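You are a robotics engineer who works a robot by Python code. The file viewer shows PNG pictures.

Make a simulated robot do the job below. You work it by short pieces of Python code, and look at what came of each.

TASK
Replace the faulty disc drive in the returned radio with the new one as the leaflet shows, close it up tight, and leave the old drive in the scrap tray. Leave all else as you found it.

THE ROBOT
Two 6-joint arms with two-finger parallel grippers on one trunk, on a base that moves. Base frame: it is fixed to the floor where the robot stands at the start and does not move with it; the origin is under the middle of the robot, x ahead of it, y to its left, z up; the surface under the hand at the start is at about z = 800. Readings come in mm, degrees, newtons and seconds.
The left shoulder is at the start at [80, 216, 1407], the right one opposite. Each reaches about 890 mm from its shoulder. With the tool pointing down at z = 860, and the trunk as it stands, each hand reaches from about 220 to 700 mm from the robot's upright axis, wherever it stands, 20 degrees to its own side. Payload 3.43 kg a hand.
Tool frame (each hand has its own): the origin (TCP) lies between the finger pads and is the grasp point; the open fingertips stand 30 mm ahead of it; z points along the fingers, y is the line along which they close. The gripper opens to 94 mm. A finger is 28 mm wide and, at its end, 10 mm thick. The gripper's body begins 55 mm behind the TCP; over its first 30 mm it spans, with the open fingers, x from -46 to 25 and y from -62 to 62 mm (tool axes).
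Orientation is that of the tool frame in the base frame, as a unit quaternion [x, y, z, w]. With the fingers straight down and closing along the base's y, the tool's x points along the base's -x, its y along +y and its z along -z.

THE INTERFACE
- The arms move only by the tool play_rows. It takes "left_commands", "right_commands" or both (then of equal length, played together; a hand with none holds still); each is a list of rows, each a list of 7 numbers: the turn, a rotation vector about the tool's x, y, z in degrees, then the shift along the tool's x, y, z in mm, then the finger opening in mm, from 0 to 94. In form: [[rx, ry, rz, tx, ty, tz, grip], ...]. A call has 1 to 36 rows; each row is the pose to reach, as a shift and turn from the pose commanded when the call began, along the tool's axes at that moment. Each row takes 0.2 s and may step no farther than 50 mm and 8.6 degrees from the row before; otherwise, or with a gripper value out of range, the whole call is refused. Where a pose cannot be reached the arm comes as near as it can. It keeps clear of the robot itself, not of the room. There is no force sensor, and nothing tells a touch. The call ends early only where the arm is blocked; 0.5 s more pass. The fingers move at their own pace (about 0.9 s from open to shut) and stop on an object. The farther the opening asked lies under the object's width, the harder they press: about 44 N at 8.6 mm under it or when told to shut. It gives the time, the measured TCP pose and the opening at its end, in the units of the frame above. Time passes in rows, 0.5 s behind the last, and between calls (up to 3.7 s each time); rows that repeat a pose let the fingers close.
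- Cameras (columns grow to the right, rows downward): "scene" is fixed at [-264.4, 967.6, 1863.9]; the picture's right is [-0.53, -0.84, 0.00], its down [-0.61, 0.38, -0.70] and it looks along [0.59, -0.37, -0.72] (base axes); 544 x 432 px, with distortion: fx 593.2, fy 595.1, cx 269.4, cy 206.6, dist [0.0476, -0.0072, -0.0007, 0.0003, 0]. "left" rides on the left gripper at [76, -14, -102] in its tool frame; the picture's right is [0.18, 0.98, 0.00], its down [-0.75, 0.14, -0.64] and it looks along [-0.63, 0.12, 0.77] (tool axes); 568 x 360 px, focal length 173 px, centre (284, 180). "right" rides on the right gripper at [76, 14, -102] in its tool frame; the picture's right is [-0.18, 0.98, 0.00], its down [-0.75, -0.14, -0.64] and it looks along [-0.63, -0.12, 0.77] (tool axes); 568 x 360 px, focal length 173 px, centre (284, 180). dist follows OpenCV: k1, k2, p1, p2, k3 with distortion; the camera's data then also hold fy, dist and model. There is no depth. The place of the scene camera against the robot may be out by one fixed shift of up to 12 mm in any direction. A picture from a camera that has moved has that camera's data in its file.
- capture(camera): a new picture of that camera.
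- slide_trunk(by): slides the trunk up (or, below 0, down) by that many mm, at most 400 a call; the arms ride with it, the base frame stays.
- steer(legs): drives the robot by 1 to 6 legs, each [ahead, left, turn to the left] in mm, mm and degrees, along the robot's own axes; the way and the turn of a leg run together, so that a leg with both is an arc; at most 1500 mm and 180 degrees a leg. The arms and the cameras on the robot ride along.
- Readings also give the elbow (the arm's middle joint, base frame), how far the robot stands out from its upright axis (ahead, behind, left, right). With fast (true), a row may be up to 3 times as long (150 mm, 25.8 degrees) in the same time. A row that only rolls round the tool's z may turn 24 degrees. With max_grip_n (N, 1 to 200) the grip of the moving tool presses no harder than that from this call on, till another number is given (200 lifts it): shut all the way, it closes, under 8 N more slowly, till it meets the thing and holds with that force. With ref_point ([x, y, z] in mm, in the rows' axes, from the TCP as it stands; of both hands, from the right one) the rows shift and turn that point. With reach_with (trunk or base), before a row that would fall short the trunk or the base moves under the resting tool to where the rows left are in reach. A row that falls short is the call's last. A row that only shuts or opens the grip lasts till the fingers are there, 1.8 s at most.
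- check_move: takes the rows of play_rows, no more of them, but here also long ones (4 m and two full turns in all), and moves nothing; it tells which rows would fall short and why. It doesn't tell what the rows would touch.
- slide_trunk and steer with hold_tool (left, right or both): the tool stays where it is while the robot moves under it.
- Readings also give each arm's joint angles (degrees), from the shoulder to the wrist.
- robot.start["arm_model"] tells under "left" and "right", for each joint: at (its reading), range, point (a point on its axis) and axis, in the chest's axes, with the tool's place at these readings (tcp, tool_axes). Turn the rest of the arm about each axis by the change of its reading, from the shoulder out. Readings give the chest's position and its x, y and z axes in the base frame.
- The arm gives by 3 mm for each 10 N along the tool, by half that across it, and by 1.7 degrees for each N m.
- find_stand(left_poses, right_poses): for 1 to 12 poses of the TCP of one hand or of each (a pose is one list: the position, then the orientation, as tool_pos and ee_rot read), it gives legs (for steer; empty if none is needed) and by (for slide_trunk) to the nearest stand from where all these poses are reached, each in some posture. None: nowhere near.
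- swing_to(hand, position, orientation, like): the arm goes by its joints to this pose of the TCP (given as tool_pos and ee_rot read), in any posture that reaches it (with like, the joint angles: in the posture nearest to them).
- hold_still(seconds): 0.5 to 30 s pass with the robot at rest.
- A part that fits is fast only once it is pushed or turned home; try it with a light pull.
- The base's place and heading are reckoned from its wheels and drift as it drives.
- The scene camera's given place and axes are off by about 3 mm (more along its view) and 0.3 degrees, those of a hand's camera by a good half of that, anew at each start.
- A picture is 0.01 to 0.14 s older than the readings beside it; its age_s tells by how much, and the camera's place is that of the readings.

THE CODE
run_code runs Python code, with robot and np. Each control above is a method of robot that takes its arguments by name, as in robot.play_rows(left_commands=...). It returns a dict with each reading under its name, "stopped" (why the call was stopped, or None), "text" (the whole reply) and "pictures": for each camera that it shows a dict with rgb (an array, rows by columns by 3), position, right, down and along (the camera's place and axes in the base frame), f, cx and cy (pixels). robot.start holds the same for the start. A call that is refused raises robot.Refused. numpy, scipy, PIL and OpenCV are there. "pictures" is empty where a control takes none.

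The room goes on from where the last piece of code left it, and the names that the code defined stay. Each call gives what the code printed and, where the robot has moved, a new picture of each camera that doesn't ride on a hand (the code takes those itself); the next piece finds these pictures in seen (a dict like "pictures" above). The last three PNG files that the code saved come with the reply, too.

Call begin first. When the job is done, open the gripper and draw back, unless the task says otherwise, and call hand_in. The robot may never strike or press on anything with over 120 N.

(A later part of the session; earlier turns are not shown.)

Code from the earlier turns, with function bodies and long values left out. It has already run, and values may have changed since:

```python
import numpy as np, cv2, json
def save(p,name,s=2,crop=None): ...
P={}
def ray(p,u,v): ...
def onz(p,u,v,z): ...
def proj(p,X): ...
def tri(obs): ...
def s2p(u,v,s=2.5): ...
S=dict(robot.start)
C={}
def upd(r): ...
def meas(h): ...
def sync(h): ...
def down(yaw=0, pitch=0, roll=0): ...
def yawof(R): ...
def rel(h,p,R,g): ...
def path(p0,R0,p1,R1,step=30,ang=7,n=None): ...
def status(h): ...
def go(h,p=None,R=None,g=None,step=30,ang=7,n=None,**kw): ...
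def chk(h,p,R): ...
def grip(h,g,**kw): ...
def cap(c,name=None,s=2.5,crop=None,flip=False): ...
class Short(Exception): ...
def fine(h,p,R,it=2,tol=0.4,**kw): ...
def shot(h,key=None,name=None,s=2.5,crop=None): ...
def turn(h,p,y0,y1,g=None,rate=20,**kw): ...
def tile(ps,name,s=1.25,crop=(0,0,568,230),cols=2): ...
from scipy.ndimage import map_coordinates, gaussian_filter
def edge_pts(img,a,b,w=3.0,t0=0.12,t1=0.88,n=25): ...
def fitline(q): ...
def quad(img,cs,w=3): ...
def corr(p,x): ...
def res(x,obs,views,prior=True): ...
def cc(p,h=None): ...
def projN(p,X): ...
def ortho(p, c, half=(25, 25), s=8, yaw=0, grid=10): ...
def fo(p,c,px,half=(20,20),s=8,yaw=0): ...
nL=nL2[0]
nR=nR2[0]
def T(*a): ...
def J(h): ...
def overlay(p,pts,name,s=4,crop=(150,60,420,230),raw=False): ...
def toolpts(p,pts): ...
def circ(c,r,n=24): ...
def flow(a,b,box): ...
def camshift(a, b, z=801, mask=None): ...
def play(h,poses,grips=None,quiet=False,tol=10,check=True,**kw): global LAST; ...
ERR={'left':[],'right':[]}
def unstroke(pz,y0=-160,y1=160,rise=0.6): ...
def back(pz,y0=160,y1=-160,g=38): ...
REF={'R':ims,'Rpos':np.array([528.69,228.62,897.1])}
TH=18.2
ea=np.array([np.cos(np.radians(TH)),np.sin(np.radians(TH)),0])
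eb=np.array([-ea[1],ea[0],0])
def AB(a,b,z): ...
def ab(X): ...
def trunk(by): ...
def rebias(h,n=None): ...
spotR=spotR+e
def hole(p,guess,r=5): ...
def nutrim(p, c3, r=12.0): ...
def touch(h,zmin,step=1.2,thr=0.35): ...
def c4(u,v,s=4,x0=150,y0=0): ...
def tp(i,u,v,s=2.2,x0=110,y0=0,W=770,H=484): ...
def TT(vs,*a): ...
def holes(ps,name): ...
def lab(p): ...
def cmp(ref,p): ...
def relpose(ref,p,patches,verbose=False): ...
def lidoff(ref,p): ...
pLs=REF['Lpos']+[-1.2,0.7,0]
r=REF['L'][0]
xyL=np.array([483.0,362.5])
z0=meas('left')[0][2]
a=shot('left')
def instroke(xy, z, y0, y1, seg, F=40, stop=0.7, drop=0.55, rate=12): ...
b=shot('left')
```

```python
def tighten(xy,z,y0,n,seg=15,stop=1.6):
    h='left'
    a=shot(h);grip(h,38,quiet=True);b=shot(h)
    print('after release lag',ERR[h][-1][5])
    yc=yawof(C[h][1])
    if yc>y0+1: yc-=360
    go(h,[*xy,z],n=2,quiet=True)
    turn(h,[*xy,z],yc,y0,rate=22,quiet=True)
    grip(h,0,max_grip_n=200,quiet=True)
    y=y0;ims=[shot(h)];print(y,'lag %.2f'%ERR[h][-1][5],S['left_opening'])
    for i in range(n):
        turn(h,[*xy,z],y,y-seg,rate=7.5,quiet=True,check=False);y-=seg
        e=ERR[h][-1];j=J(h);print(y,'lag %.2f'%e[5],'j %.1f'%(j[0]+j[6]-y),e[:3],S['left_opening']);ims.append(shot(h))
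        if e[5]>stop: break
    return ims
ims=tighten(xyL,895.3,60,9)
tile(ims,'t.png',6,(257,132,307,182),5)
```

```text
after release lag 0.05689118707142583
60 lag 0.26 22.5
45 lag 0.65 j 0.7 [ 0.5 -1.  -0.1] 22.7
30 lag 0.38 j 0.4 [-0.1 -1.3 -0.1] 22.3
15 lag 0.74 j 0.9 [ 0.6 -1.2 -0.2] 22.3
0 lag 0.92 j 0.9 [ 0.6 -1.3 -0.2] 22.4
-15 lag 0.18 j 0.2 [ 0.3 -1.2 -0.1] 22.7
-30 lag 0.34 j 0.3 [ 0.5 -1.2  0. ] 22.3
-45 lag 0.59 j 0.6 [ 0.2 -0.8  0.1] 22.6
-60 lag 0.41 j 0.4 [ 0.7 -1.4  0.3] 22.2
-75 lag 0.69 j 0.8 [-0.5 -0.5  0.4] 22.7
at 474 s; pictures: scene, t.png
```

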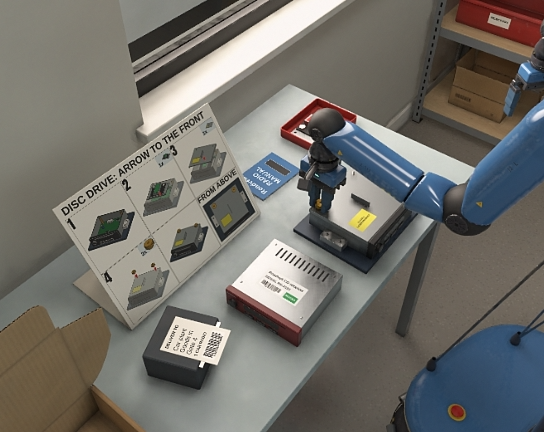

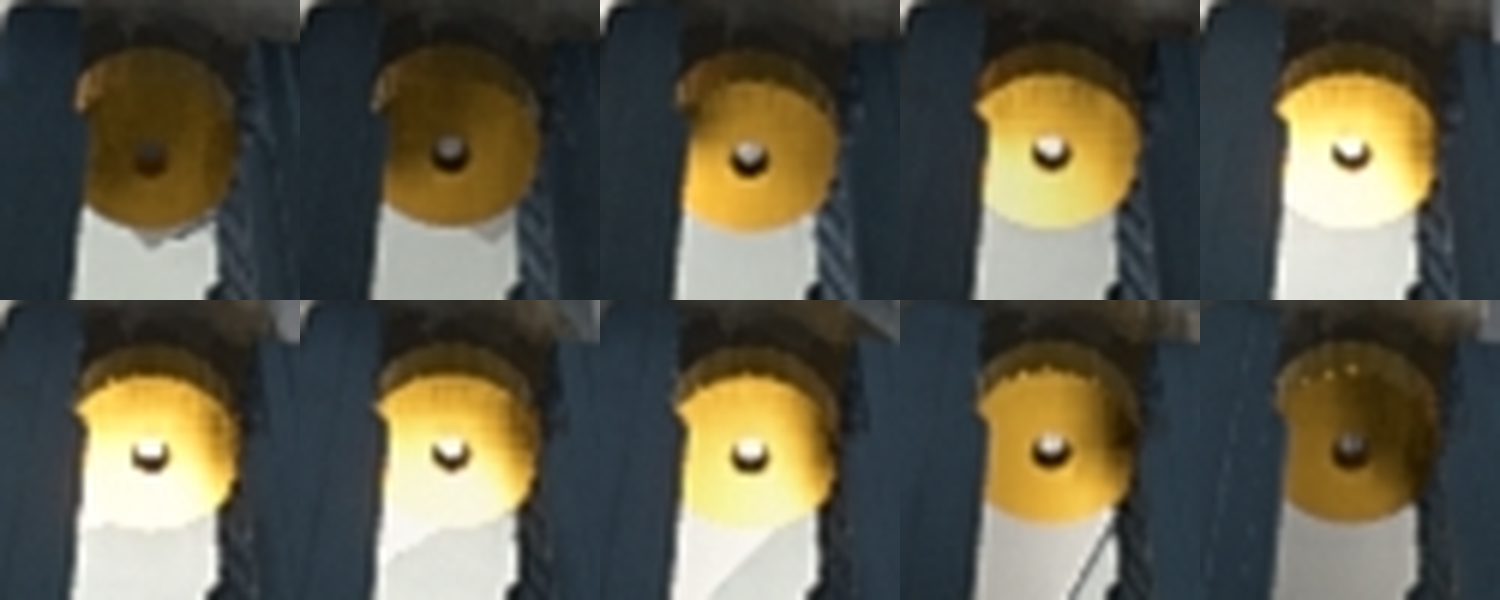

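```python
grip('left',38)
turn('left',[*xyL,895.3],-75,-145,quiet=True)
go('left',[*xyL,895.5],n=1,quiet=True)
b=shot('left');r=P['Ltight']
print('vs original: hole',flow(r,b,(276,151,289,165)),'nut',flow(r,b,(264,137,300,172)),'case corner',flow(r,b,(262,100,290,118)))
go('left',[*xyL,935],step=10,quiet=True)
turn('left',C['left'][0],-145,TH,quiet=True)
go('left',[*spotR[:2],935],quiet=True)
tgt=spotR+[-0.3,0.7,0.5]
go('left',tgt+[0,0,20],step=20,quiet=True)
go('left',tgt,step=5)
a=shot('left')
print(spotR,hole(a,(282,157)),hole(P['spotR'],(282,157)),hole(REF['R18'],(282,157)))
tile([r,b,P['spotR'],a],'t.png',3.5,(190,90,390,220),2)
```

```text
left t=475 pos [482.2 359.9 895.7] yaw -74.9 z [0.002, -0.001, -1.0] err [-0.8 -2.6  0.4] rerr [-0.07 -0.09  0.11] open 37.7 j [19.9, 12.0, 0.0, 92.4, 0.1, -104.4, -94.7] stop None
vs original: hole [ 1.58 -0.78  0.93] nut [ 0.57 -0.76  0.93] case corner [ 1.2  -0.75  0.99]
left t=484 pos [610.7 255.1 830.7] yaw 18.4 z [-0.004, -0.001, -1.0] err [-0.87 -0.97 -0.28] rerr [-0.04  0.23  0.22] open 37.7 j [4.4, 32.1, 0.0, 49.8, 0.1, -82.1, 14.0] stop None
[611.87 255.37 830.48] [281.42 157.06] [282.07 157.03] [281.91 157.19]
at 484 s; pictures: scene, t.png
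```

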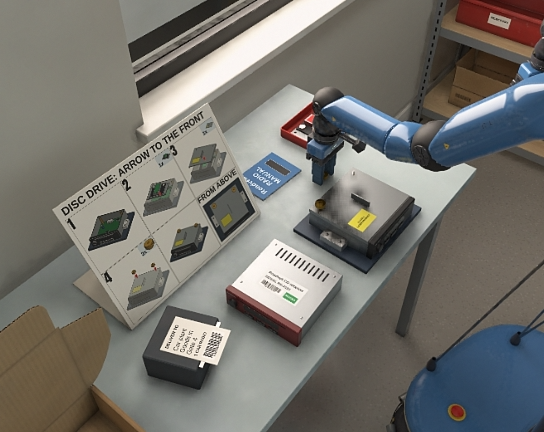

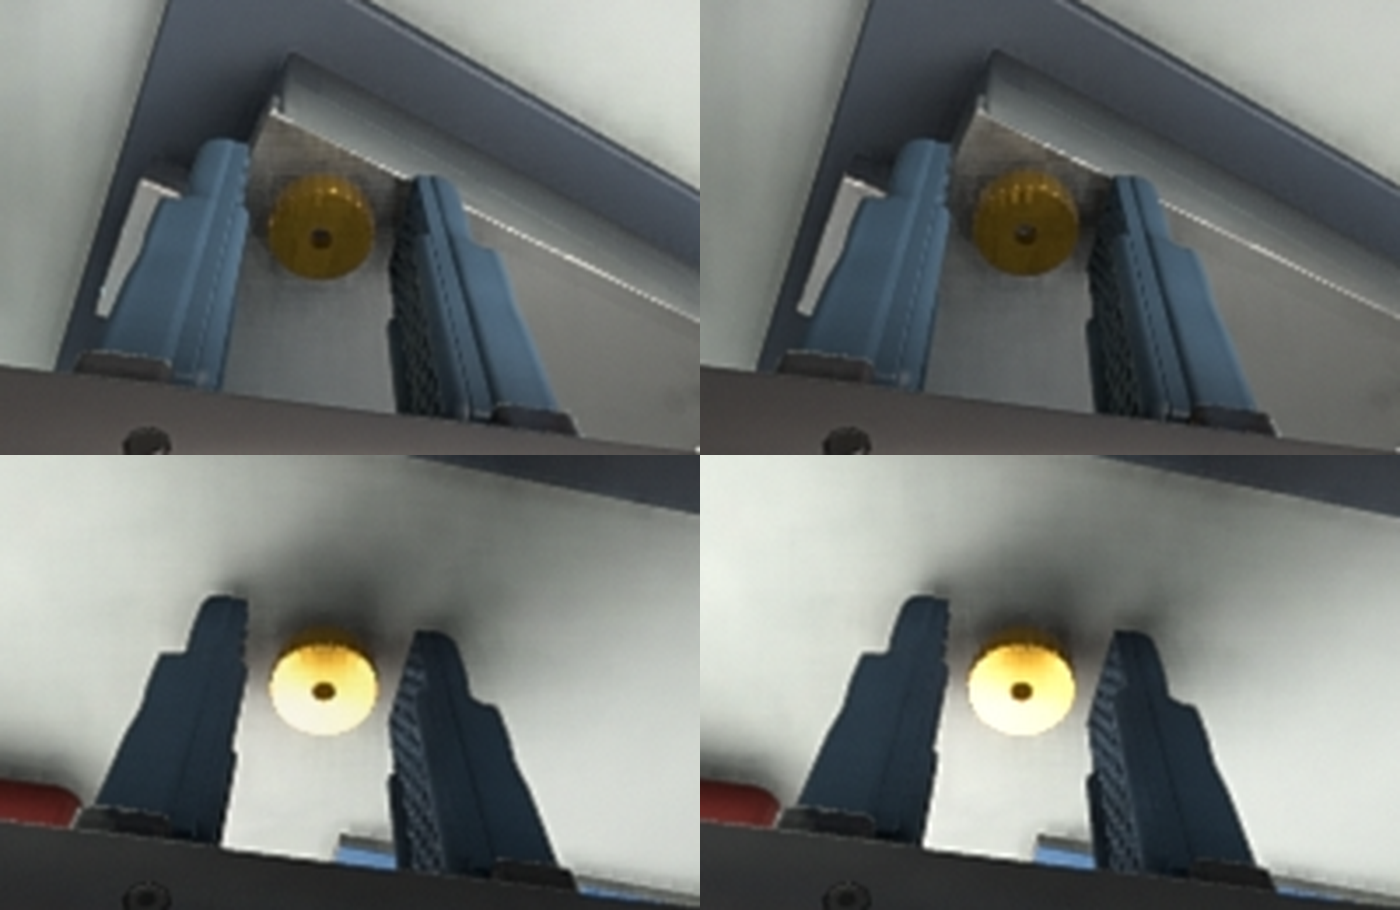

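```python
tgt=tgt-0.4*eb
go('left',tgt,n=2,quiet=True)
grip('left',0,max_grip_n=40)
go('left',tgt+[0,0,15],step=4,quiet=True)
a=shot('left');print('held',hole(a,(282,157)))
go('left',[*tgt[:2],935],step=20,quiet=True)
xyR=np.array([527.8,230.0])
go('left',[*xyR,935],quiet=True)
turn('left',C['left'][0],TH,160,rate=16,quiet=True)
go('left',[*xyR,919.1],step=5)
a=shot('left');r=REF['R'][3]
def cmpR(r,a): print('stud',flow(r,a,(276,127,289,139)),'nut',flow(r,a,(272,141,294,168)),'case corner',flow(r,a,(275,95,305,112)),'bracket',flow(r,a,(312,128,345,170)))
cmpR(r,a)
tile([r,a],'t.png',7,(242,95,342,180),2)
```

```text
left t=486 pos [612.6 254.6 830.6] yaw 18.4 z [-0.004, -0.001, -1.0] err [ 0.91 -1.09 -0.38] rerr [-0.04  0.23  0.22] open 22.4 j [4.3, 32.4, 0.0, 49.1, 0.1, -81.7, 14.1] stop None
held [282.01 156.91]
left t=493 pos [528.4 228.  919.2] yaw 160.0 z [-0.005, -0.003, -1.0] err [ 0.6 -2.   0.1] rerr [-0.19  0.27 -0.04] open 22.4 j [1.8, 15.8, 0.0, 91.3, 0.1, -107.2, 158.1] stop None
stud [-0.76 -0.07  0.99] nut [ 0.33 -0.17  0.99] case corner [-0.09  0.19  0.97] bracket [-0.36 -0.24  1.  ]
at 493 s; pictures: scene, t.png
```

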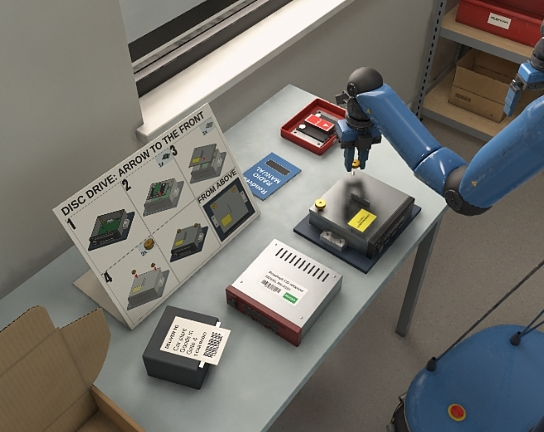

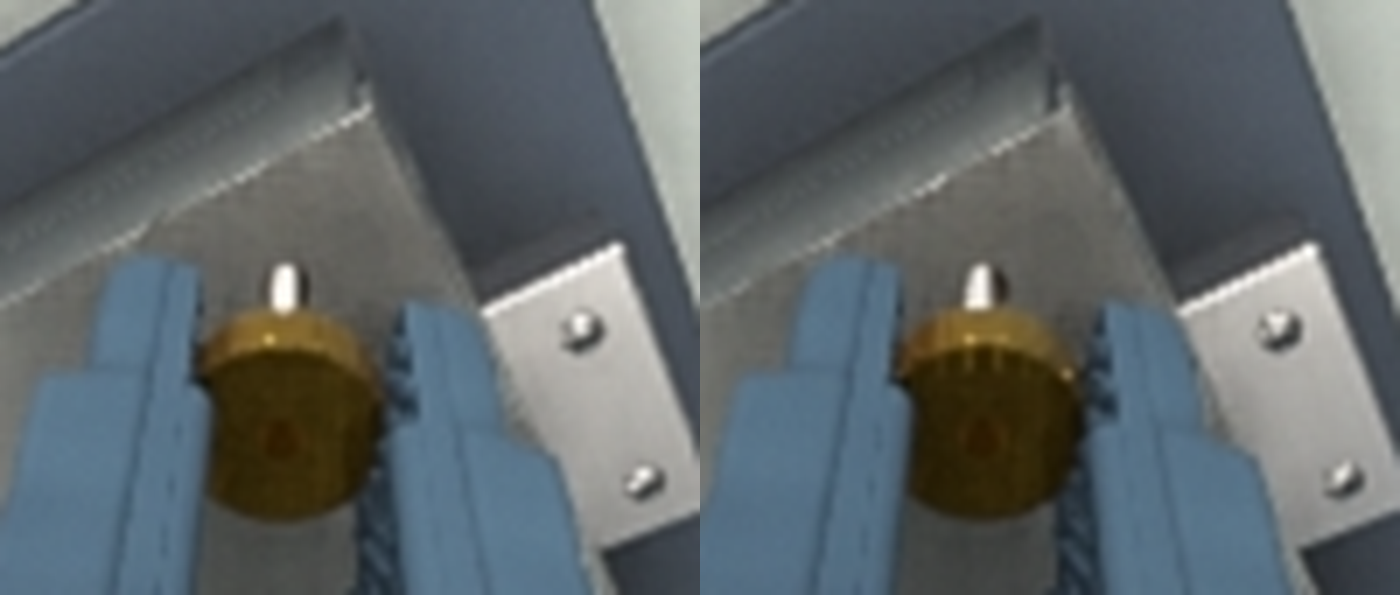

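```python
xyR=xyR+[0.17,0.47]
go('left',[*xyR,912],step=3,quiet=True)
go('left',[*xyR,907.5],step=2)
a=shot('left');cmpR(REF['R'][2],a)
print(touch('left',894.5,1.5))
a=shot('left');r=REF['R'][0];cmpR(r,a)
tile([r,a],'t.png',7,(242,95,342,180),2)
```

```text
left t=494 pos [527.3 229.7 907. ] yaw 160.0 z [-0.005, -0.003, -1.0] err [-0.67 -0.77 -0.5 ] rerr [-0.19  0.27 -0.04] open 22.4 j [1.9, 15.6, 0.0, 89.6, 0.1, -105.3, 158.0] stop None
stud [ 0.52 -0.58  0.97] nut [ 0.38 -0.13  0.99] case corner [0.65 0.21 0.99] bracket [ 0.55 -0.23  1.  ]
cmd 906.0 [527.8 230.8 904.4] 89.4
cmd 904.5 [527.7 230.4 904.4] 89.2
cmd 903.0 [528.9 230.9 902.1] 88.9
cmd 901.5 [527.5 230.7 901.2] 88.6
cmd 900.0 [527.7 229.4 900.8] 88.4
cmd 898.5 [528.8 229.9 898.2] 88.2
cmd 897.0 [527.5 229.7 898.5] 88.0
cmd 895.5 [527.5 229.7 898.5] 87.9
True
stud [ 2.9  -0.37  0.97] nut [ 0.3  -0.02  0.98] case corner [-0.12 -0.31  0.99] bracket [0.71 0.1  1.  ]
at 499 s; pictures: scene, t.png
```

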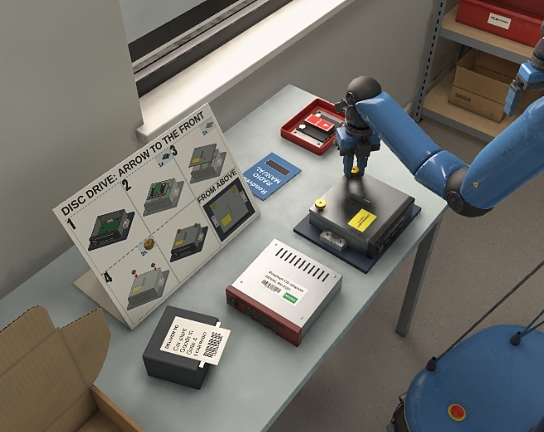

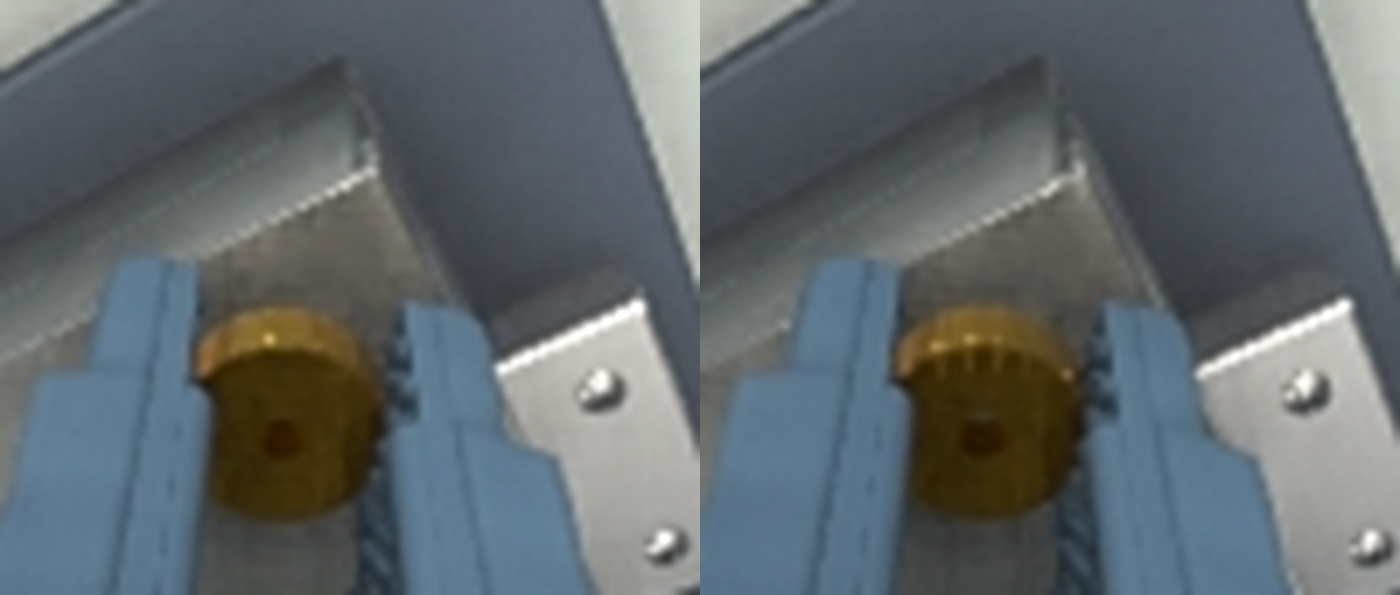

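```python
xyR=np.array([528.0,230.2])
go('left',[*xyR,896.8],n=2,quiet=True)
turn('left',[*xyR,896.2],160,-160,rate=12)
z0=meas('left')[0][2];a=shot('left')
go('left',[*xyR,900.5],step=1.5)
b=shot('left');d=meas('left')[0][2]-z0;print('pull',d,flow(a,b,(272,140,294,168)))
if d<1:
    go('left',[*xyR,897.3],n=2,quiet=True)
    for k,seg in ((2,80),(3,80),(4,40),(5,20)):
        t,y=instroke(xyR,896.7-0.3*(k-2),160,-160,seg)
        if t: print('tight at stroke',k,y);break
b=shot('left');tile([P['a3'],b],'t.png',3.5,(190,90,390,220),2)
```

```text
left t=505 pos [526.4 228.5 896.2] yaw -160.3 z [-0.004, -0.001, -1.0] err [-1.6 -1.7  0. ] rerr [-0.04  0.23 -0.3 ] open 22.4 j [1.8, 15.3, 0.0, 87.9, 0.1, -103.4, -161.8] stop None
left t=506 pos [526.5 228.5 896.3] yaw -160.3 z [-0.006, -0.001, -1.0] err [-1.5 -1.7 -4.2] rerr [-0.06  0.34 -0.3 ] open 22.4 j [1.7, 15.1, 0.0, 88.2, 0.1, -103.6, -161.8] stop None
pull 0.09999999999990905 [0.31 0.02 0.99]
hole [282.11 158.1 ] open 22.6 [(80.0, 0.02, -1.1), (0.0, -0.23, -1.1), (-80.0, -0.18, -0.5), (-160.0, -0.19, -0.6)]
hole [282.05 157.99] open 22.2 [(80.0, 0.1, -0.1), (0.0, 0.0, 0.1), (-80.0, -0.34, -0.4), (-160.0, -0.42, 0.1)]
hole [281.98 157.92] open 22.2 [(120.0, -0.16, -0.6), (80.0, 0.18, -0.7), (40.0, -0.01, -0.6), (0.0, -0.11, -0.6), (-40.0, -0.13, -0.7), (-80.0, -0.1, 0.7), (-120.0, 0.0, 0.7), (-160.0, 0.15, 0.6)]
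hole [282.25 157.33] open 22.1 [(140.0, 0.12, -1.5), (120.0, -0.16, -1.5), (100.0, 0.07, -1.5), (80.0, 0.02, -1.6), (60.0, 0.1, -1.5), (40.0, 0.24, -1.5), (20.0, 0.15, -1.5), (0.0, 0.11, -0.1), (-20.0, 0.19, -0.1), (-40.0, 0.12, -0.1), (-60.0, -0.0, -0.0), (-80.0, 0.39, 0.0), (-100.0, 0.34, 0.0), (-120.0, 0.51, 0.1), (-140.0, 0.35, 0.1), (-160.0, 0.62, 0.4)]
at 566 s; pictures: scene, t.png
```

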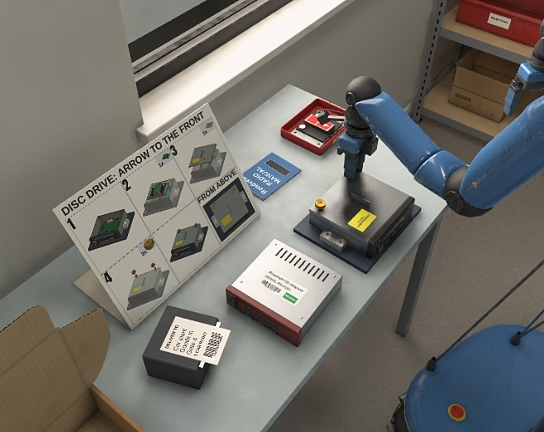

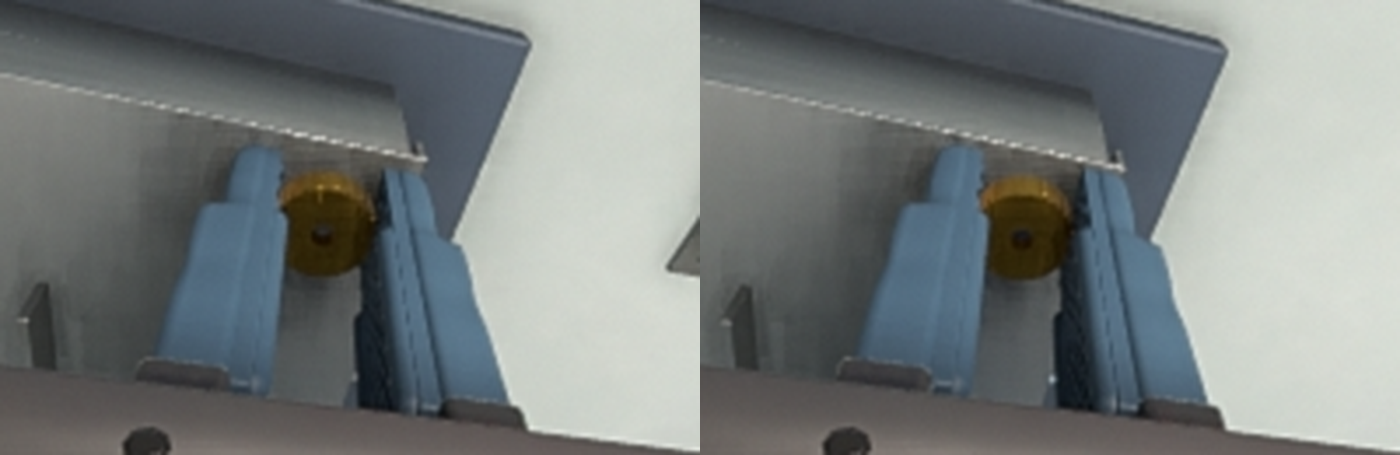

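```python
ims=tighten(xyR,895.3,60,9)
grip('left',38,quiet=True)
def closeview(xy,key):
    # camera nearly above the nut, from the front
    p=np.array([*xy,912])+70*ea
    go('left',[*C['left'][0][:2],925],step=10,quiet=True)
    turn('left',C['left'][0],yawof(C['left'][1]),TH,quiet=True)
    go('left',p+[0,0,10],quiet=True);go('left',p-[0,0,22],step=8,quiet=True)
    upd(robot.hold_still(seconds=0.5))
    s=shot('left',key)
    go('left',p+[0,0,13],quiet=True)
    return s
kR0=closeview(xyR,'kR0');kL0=closeview(xyL,'kL0')
tile([ortho(cc(kR0),nR,(18,18),16,TH,0),ortho(cc(kL0),[*nL[:2],875.5],(18,18),16,TH,0)],'t.png',1,(0,0,576,576))
```

```text
after release lag 0.03586893671443594
60 lag 0.10 22.6
45 lag 0.65 j 0.7 [ 0.6 -1.2  0.8] 22.2
30 lag 0.74 j 0.6 [ 0.5 -1.3  0.8] 22.2
15 lag 0.63 j 0.6 [ 0.3 -1.4  0.8] 22.6
0 lag 0.80 j 0.8 [ 0.1 -1.4  0.7] 22.6
-15 lag 0.64 j 0.7 [ 0.1 -1.3  0.7] 22.7
-30 lag 0.34 j 0.4 [ 0.4 -1.4  0.6] 22.5
-45 lag 0.95 j 1.0 [ 0.5 -1.5  0.5] 22.3
-60 lag 0.25 j 0.3 [ 0.2 -1.2  0.5] 22.6
-75 lag 0.85 j 0.8 [ 0.3 -1.2  0.4] 22.5
at 590 s; pictures: scene, t.png
```

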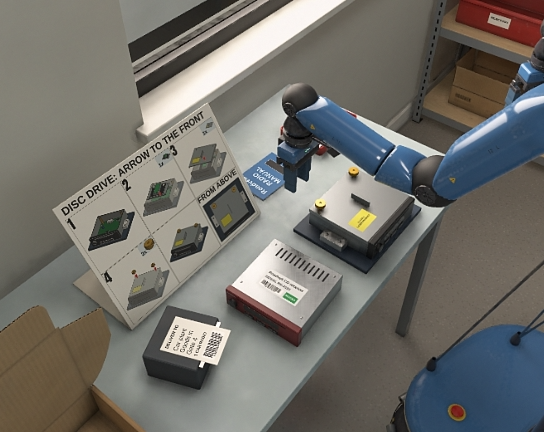

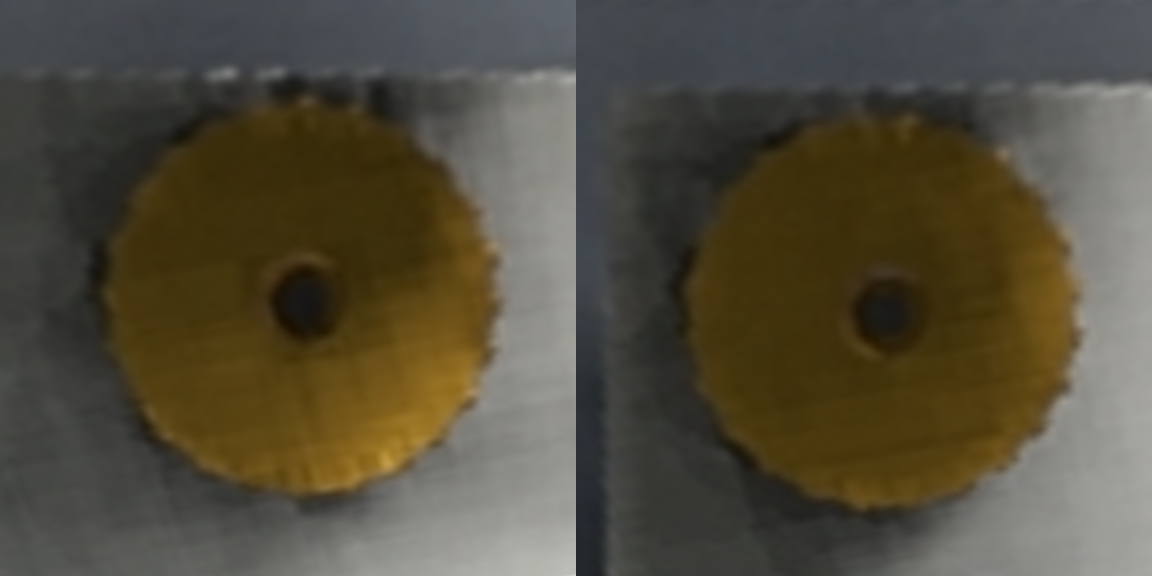

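```python
def retry(xy,deg=52):
    go('left',[*xy,925],quiet=True);go('left',[*xy,895.3],step=6,quiet=True)
    grip('left',0,max_grip_n=200,quiet=True)
    turn('left',[*xy,895.3],TH,TH-deg,rate=6,quiet=True);print('lag',ERR['left'][-1][5])
    grip('left',38,quiet=True)
retry(xyL);kL1=closeview(xyL,'kL1')
retry(xyR);kR1=closeview(xyR,'kR1')
def enh(im):
    g=im.astype(np.float32);b=cv2.GaussianBlur(g,(0,0),14)
    return np.clip(128+(g-b)*4,0,255).astype(np.uint8)
tl=[enh(ortho(cc(p),c,(16,16),16,TH,0)) for p,c in((kR0,nR),(kR1,nR),(kL0,[*nL[:2],875.5]),(kL1,[*nL[:2],875.5]))]
tile(tl,'t.png',1,(0,0,512,512))
```

```text
lag 0.4454109491090105
lag 0.4454113944593381
at 614 s; pictures: scene, t.png
```

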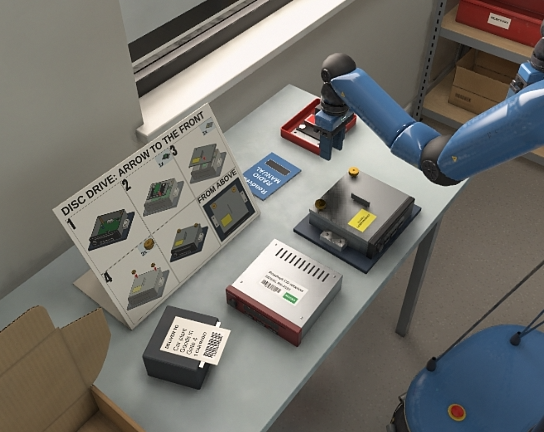

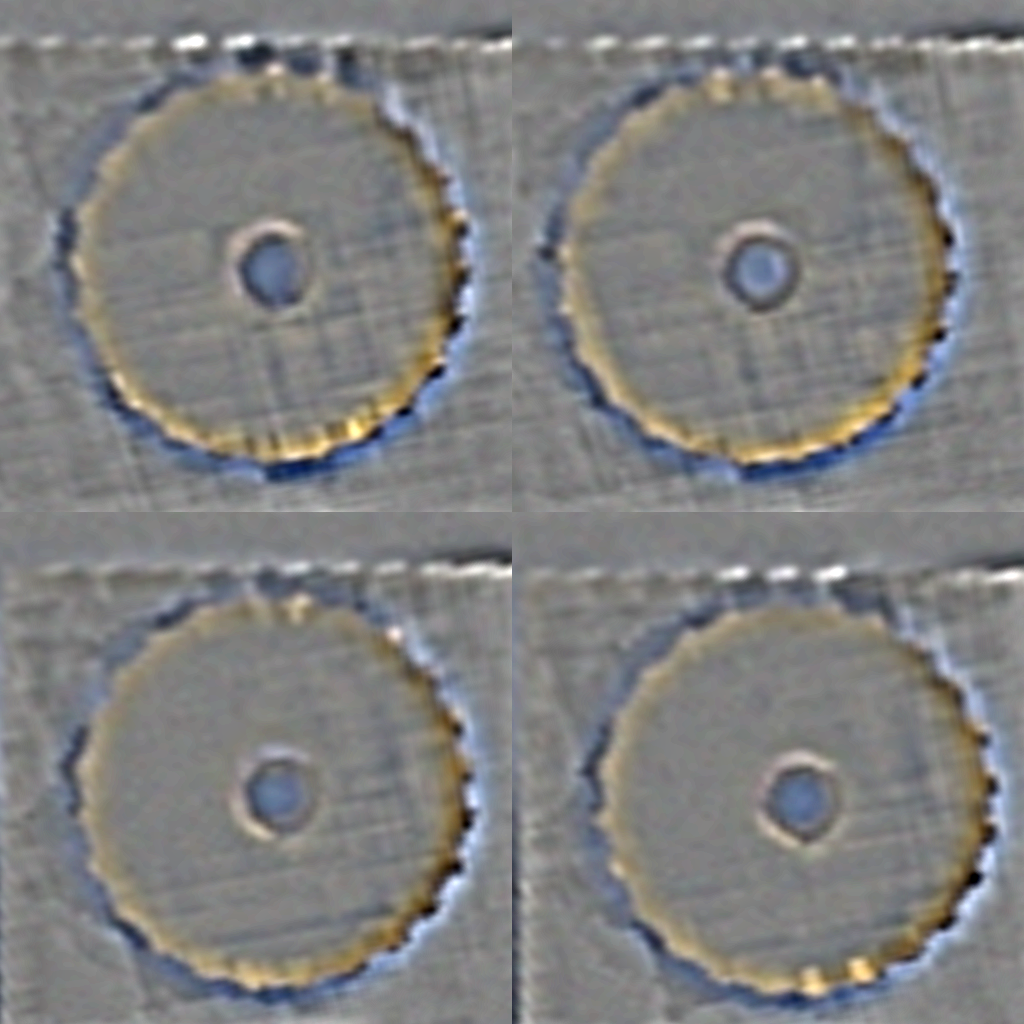

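```python
def phase(p,c):
    im=ortho(cc(p),c,(16,16),16,TH,0).astype(np.float32)
    y=((im[...,0]+im[...,1])/2-im[...,2])/(im.mean(2)+10)
    m=(y>0.45*np.percentile(y,80)).astype(np.uint8)
    cnt=max(cv2.findContours(m,cv2.RETR_EXTERNAL,cv2.CHAIN_APPROX_NONE)[0],key=len)[:,0].astype(float)
    A=np.c_[2*cnt,np.ones(len(cnt))];s=np.linalg.lstsq(A,(cnt**2).sum(1),rcond=None)[0];cx,cy=s[:2];r=np.sqrt(s[2]+cx*cx+cy*cy)
    th=np.radians(np.arange(-50,70,0.25));g=im.mean(2)
    prof=np.mean([map_coordinates(g,[cy+rr*np.sin(th),cx+rr*np.cos(th)],order=1) for rr in np.arange(r-4,r+9,2)],0)
    prof=prof-gaussian_filter(prof,40);w=np.hanning(len(th))
    F={n:(w*prof*np.exp(-1j*n*th)).sum() for n in range(20,33)}
    return F
def dphase(a,b,c):
    Fa,Fb=phase(a,c),phase(b,c);n=max(Fa,key=lambda k:abs(Fa[k])+abs(Fb[k]))
    return n,round(float(-np.degrees(np.angle(Fb[n]/Fa[n]))/n),2)
cL=[*nL[:2],875.5]
print('first',dphase(kR0,kR1,nR),dphase(kL0,kL1,cL))
retry(xyR,97);kR2=closeview(xyR,'kR2')
retry(xyL,97);kL2=closeview(xyL,'kL2')
print('second',dphase(kR1,kR2,nR),dphase(kL1,kL2,cL))
tl=[enh(ortho(cc(p),c,(16,16),16,TH,0)) for p,c in((kR1,nR),(kR2,nR),(kL1,cL),(kL2,cL))]
tile(tl,'t.png',1,(0,0,512,512))
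```

```text
first (25, 1.98) (26, 2.09)
lag 0.5678209039309263
lag 0.4954818129937129
second (25, 3.98) (26, 4.78)
at 643 s; pictures: scene, t.png
```

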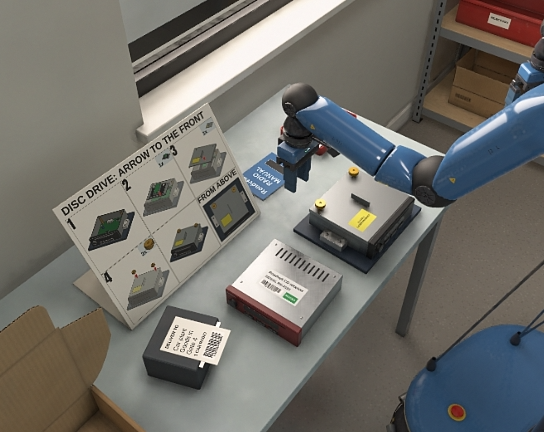

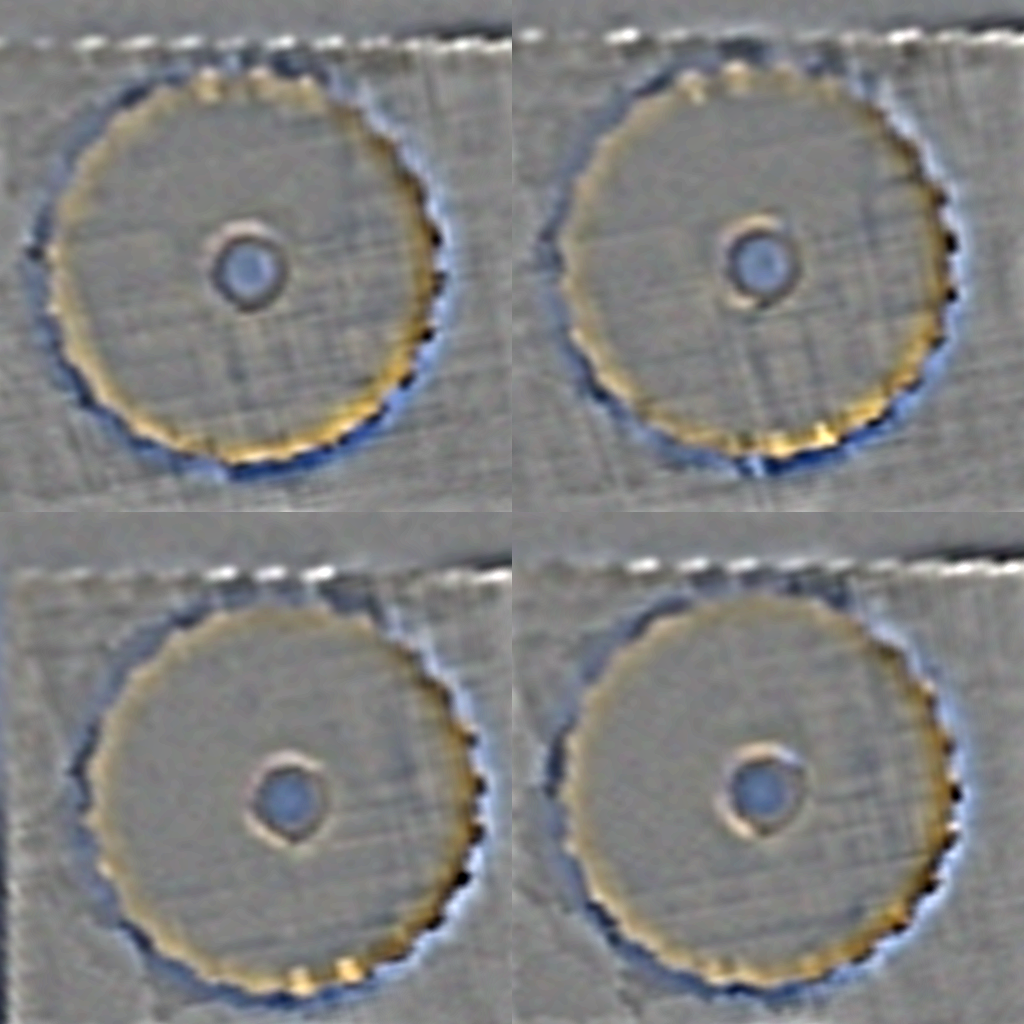

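```python
go('left',AB(575,122,935),g=94,quiet=True)
go('left',AB(590,110,940),down(TH+70,0),quiet=True)
go('left',AB(585,70,935),down(TH+70,45),quiet=True)
status('left');print(S['left_elbow'])
a=shot('left','side1')
save(a['rgb'][::-1,::-1].copy(),'l1.png',3,(40,130,528,360))
```

```text
left t=649 pos [535.4 247.5 936.4] yaw 88.4 z [0.019, 0.707, -0.707] err [ 1.53 -1.71  1.4 ] rerr [0.   0.03 0.23] open 93.8 j [-13.9, 17.5, 0.0, 81.1, -45.5, -104.7, 92.5] stop None
[219.4, 180.7, 1071.3]
at 649 s; pictures: scene, l1.png
```

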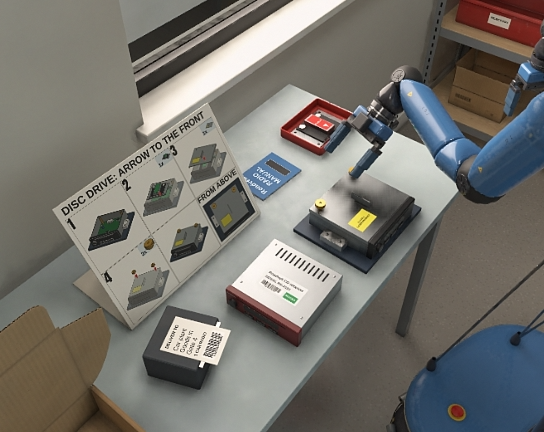

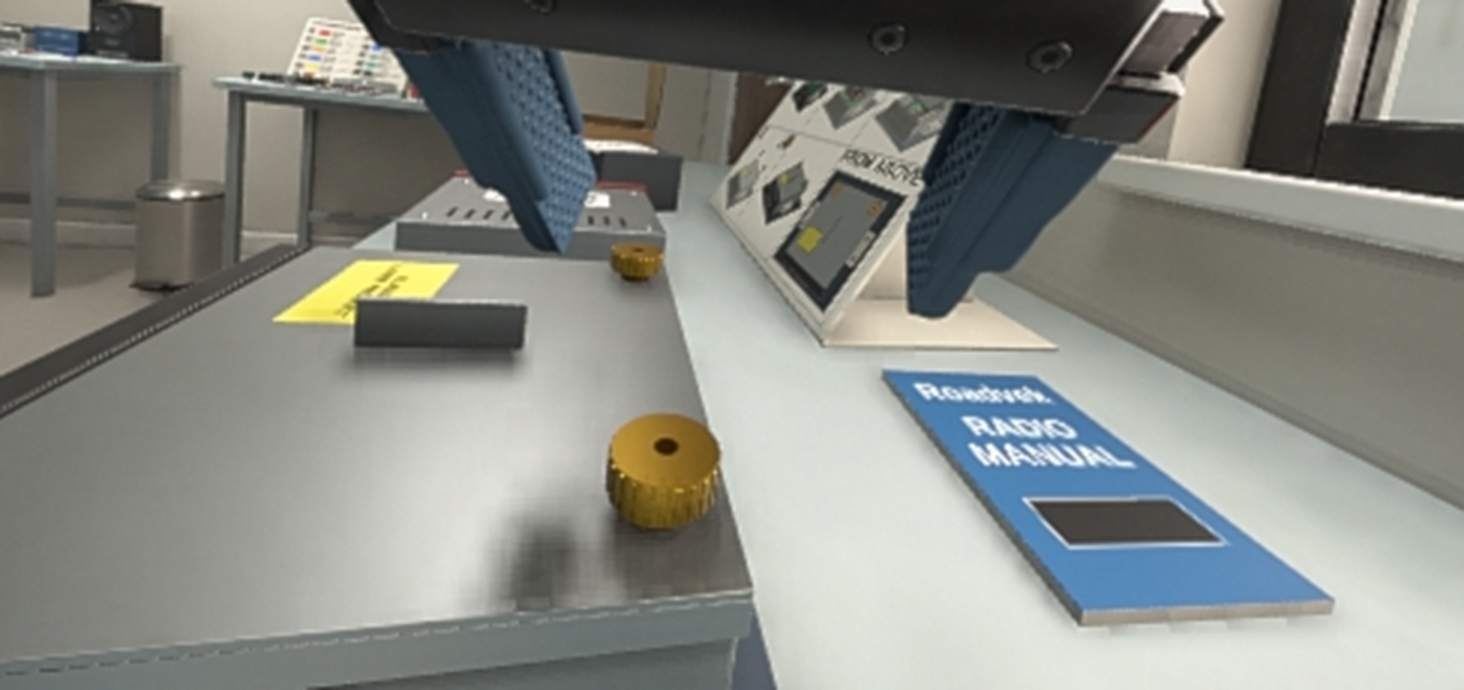

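```python
go('left',AB(590,110,950),down(TH+70,0),quiet=True)
turn('left',C['left'][0],TH+70,TH,quiet=True)
trunk(95)
go('left',[470,300,1060],down(TH,10),quiet=True)
go('left',[420,440,1070],down(TH,25),g=94)
f=shot('scene')
d=np.abs(f['rgb'].astype(int)-P['sc1']['rgb'].astype(int)).astype(np.uint8)
tile([P['sc1'],f],'t.png',1.9,(120,70,500,400),2)
go('left',[470,300,1060],down(TH,10),quiet=True)
shot('left',name='l1.png')
go('left',[400,420,1090],down(TH,30),g=94)
status('right')
```

```text
chest 1405.1 [0.6, 0.5, 1499.8] None
left t=654 pos [ 526.5  288.6 1044.2] yaw 18.3 z [0.0, 0.0, -1.0] err [ 0.37 -0.17 -0.8 ] rerr [0.  0.  0.1] open 93.8 j [9.2, 17.4, 0.0, 94.5, 0.0, -112.0, 9.1] stop None
right t=654 pos [ 437.9 -260.1 1032.9] yaw -20.1 z [0.0, 0.0, -1.0] err [-2.1 -0.1 -1.1] rerr [ 0.    0.   -0.15] open 93.8 j [7.0, 3.2, 0.0, 111.3, 0.0, -114.6, 13.2] stop None
left t=656 pos [ 418.9  437.1 1071.2] yaw 18.3 z [0.4, 0.135, -0.907] err [-1.1 -2.9  1.2] rerr [0.17 0.11 0.11] open 93.8 j [37.1, -1.8, 0.0, 120.4, 7.7, -94.7, -16.5] stop None
left t=659 pos [ 399.3  418.  1090.3] yaw 18.4 z [0.472, 0.157, -0.868] err [-0.7 -2.   0.3] rerr [-0.09  0.17  0.25] open 93.8 j [37.5, -7.3, 0.0, 128.5, 9.4, -92.8, -16.2] stop None
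right t=659 pos [ 439.7 -261.1 1034.2] yaw -20.3 z [0.0, 0.0, -1.0] err [-0.3 -1.1  0.2] rerr [ 0.    0.   -0.28] open 93.8 j [7.0, 3.4, 0.0, 111.3, 0.0, -114.7, 13.2] stop None
at 659 s; pictures: scene, t.png, l1.png
```

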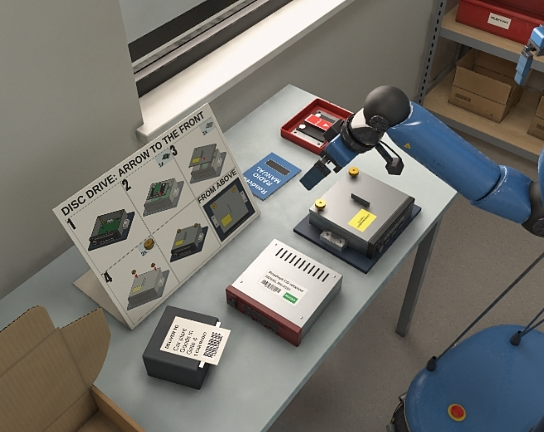

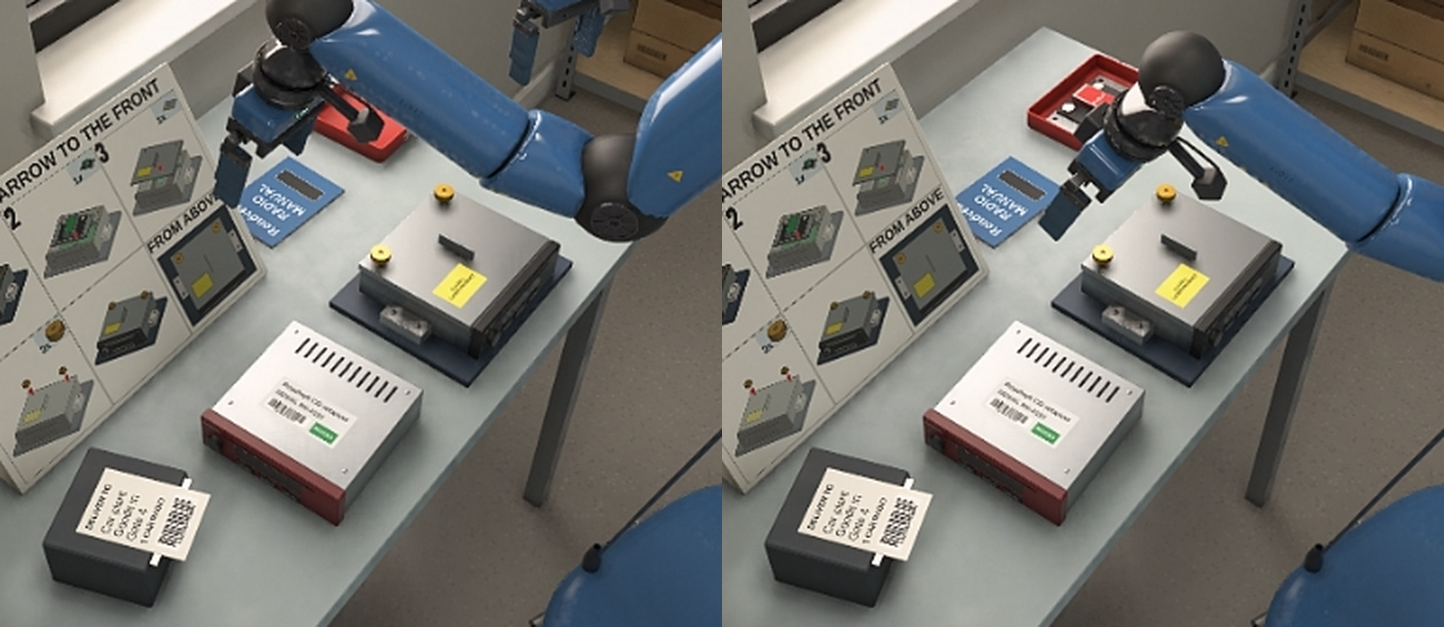

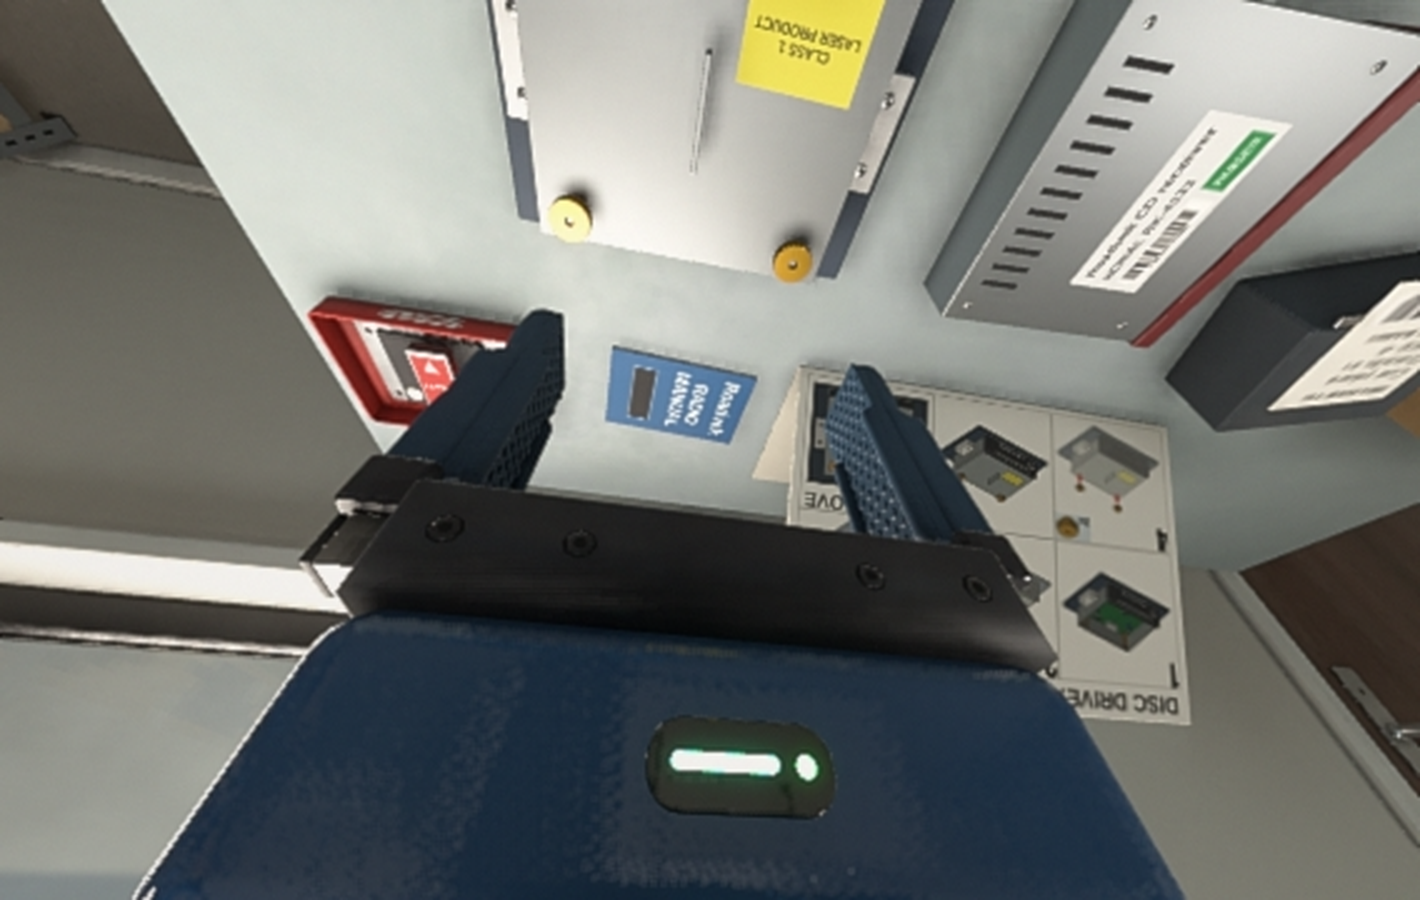

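Request:
hand_in()

```text
Handed in.
```

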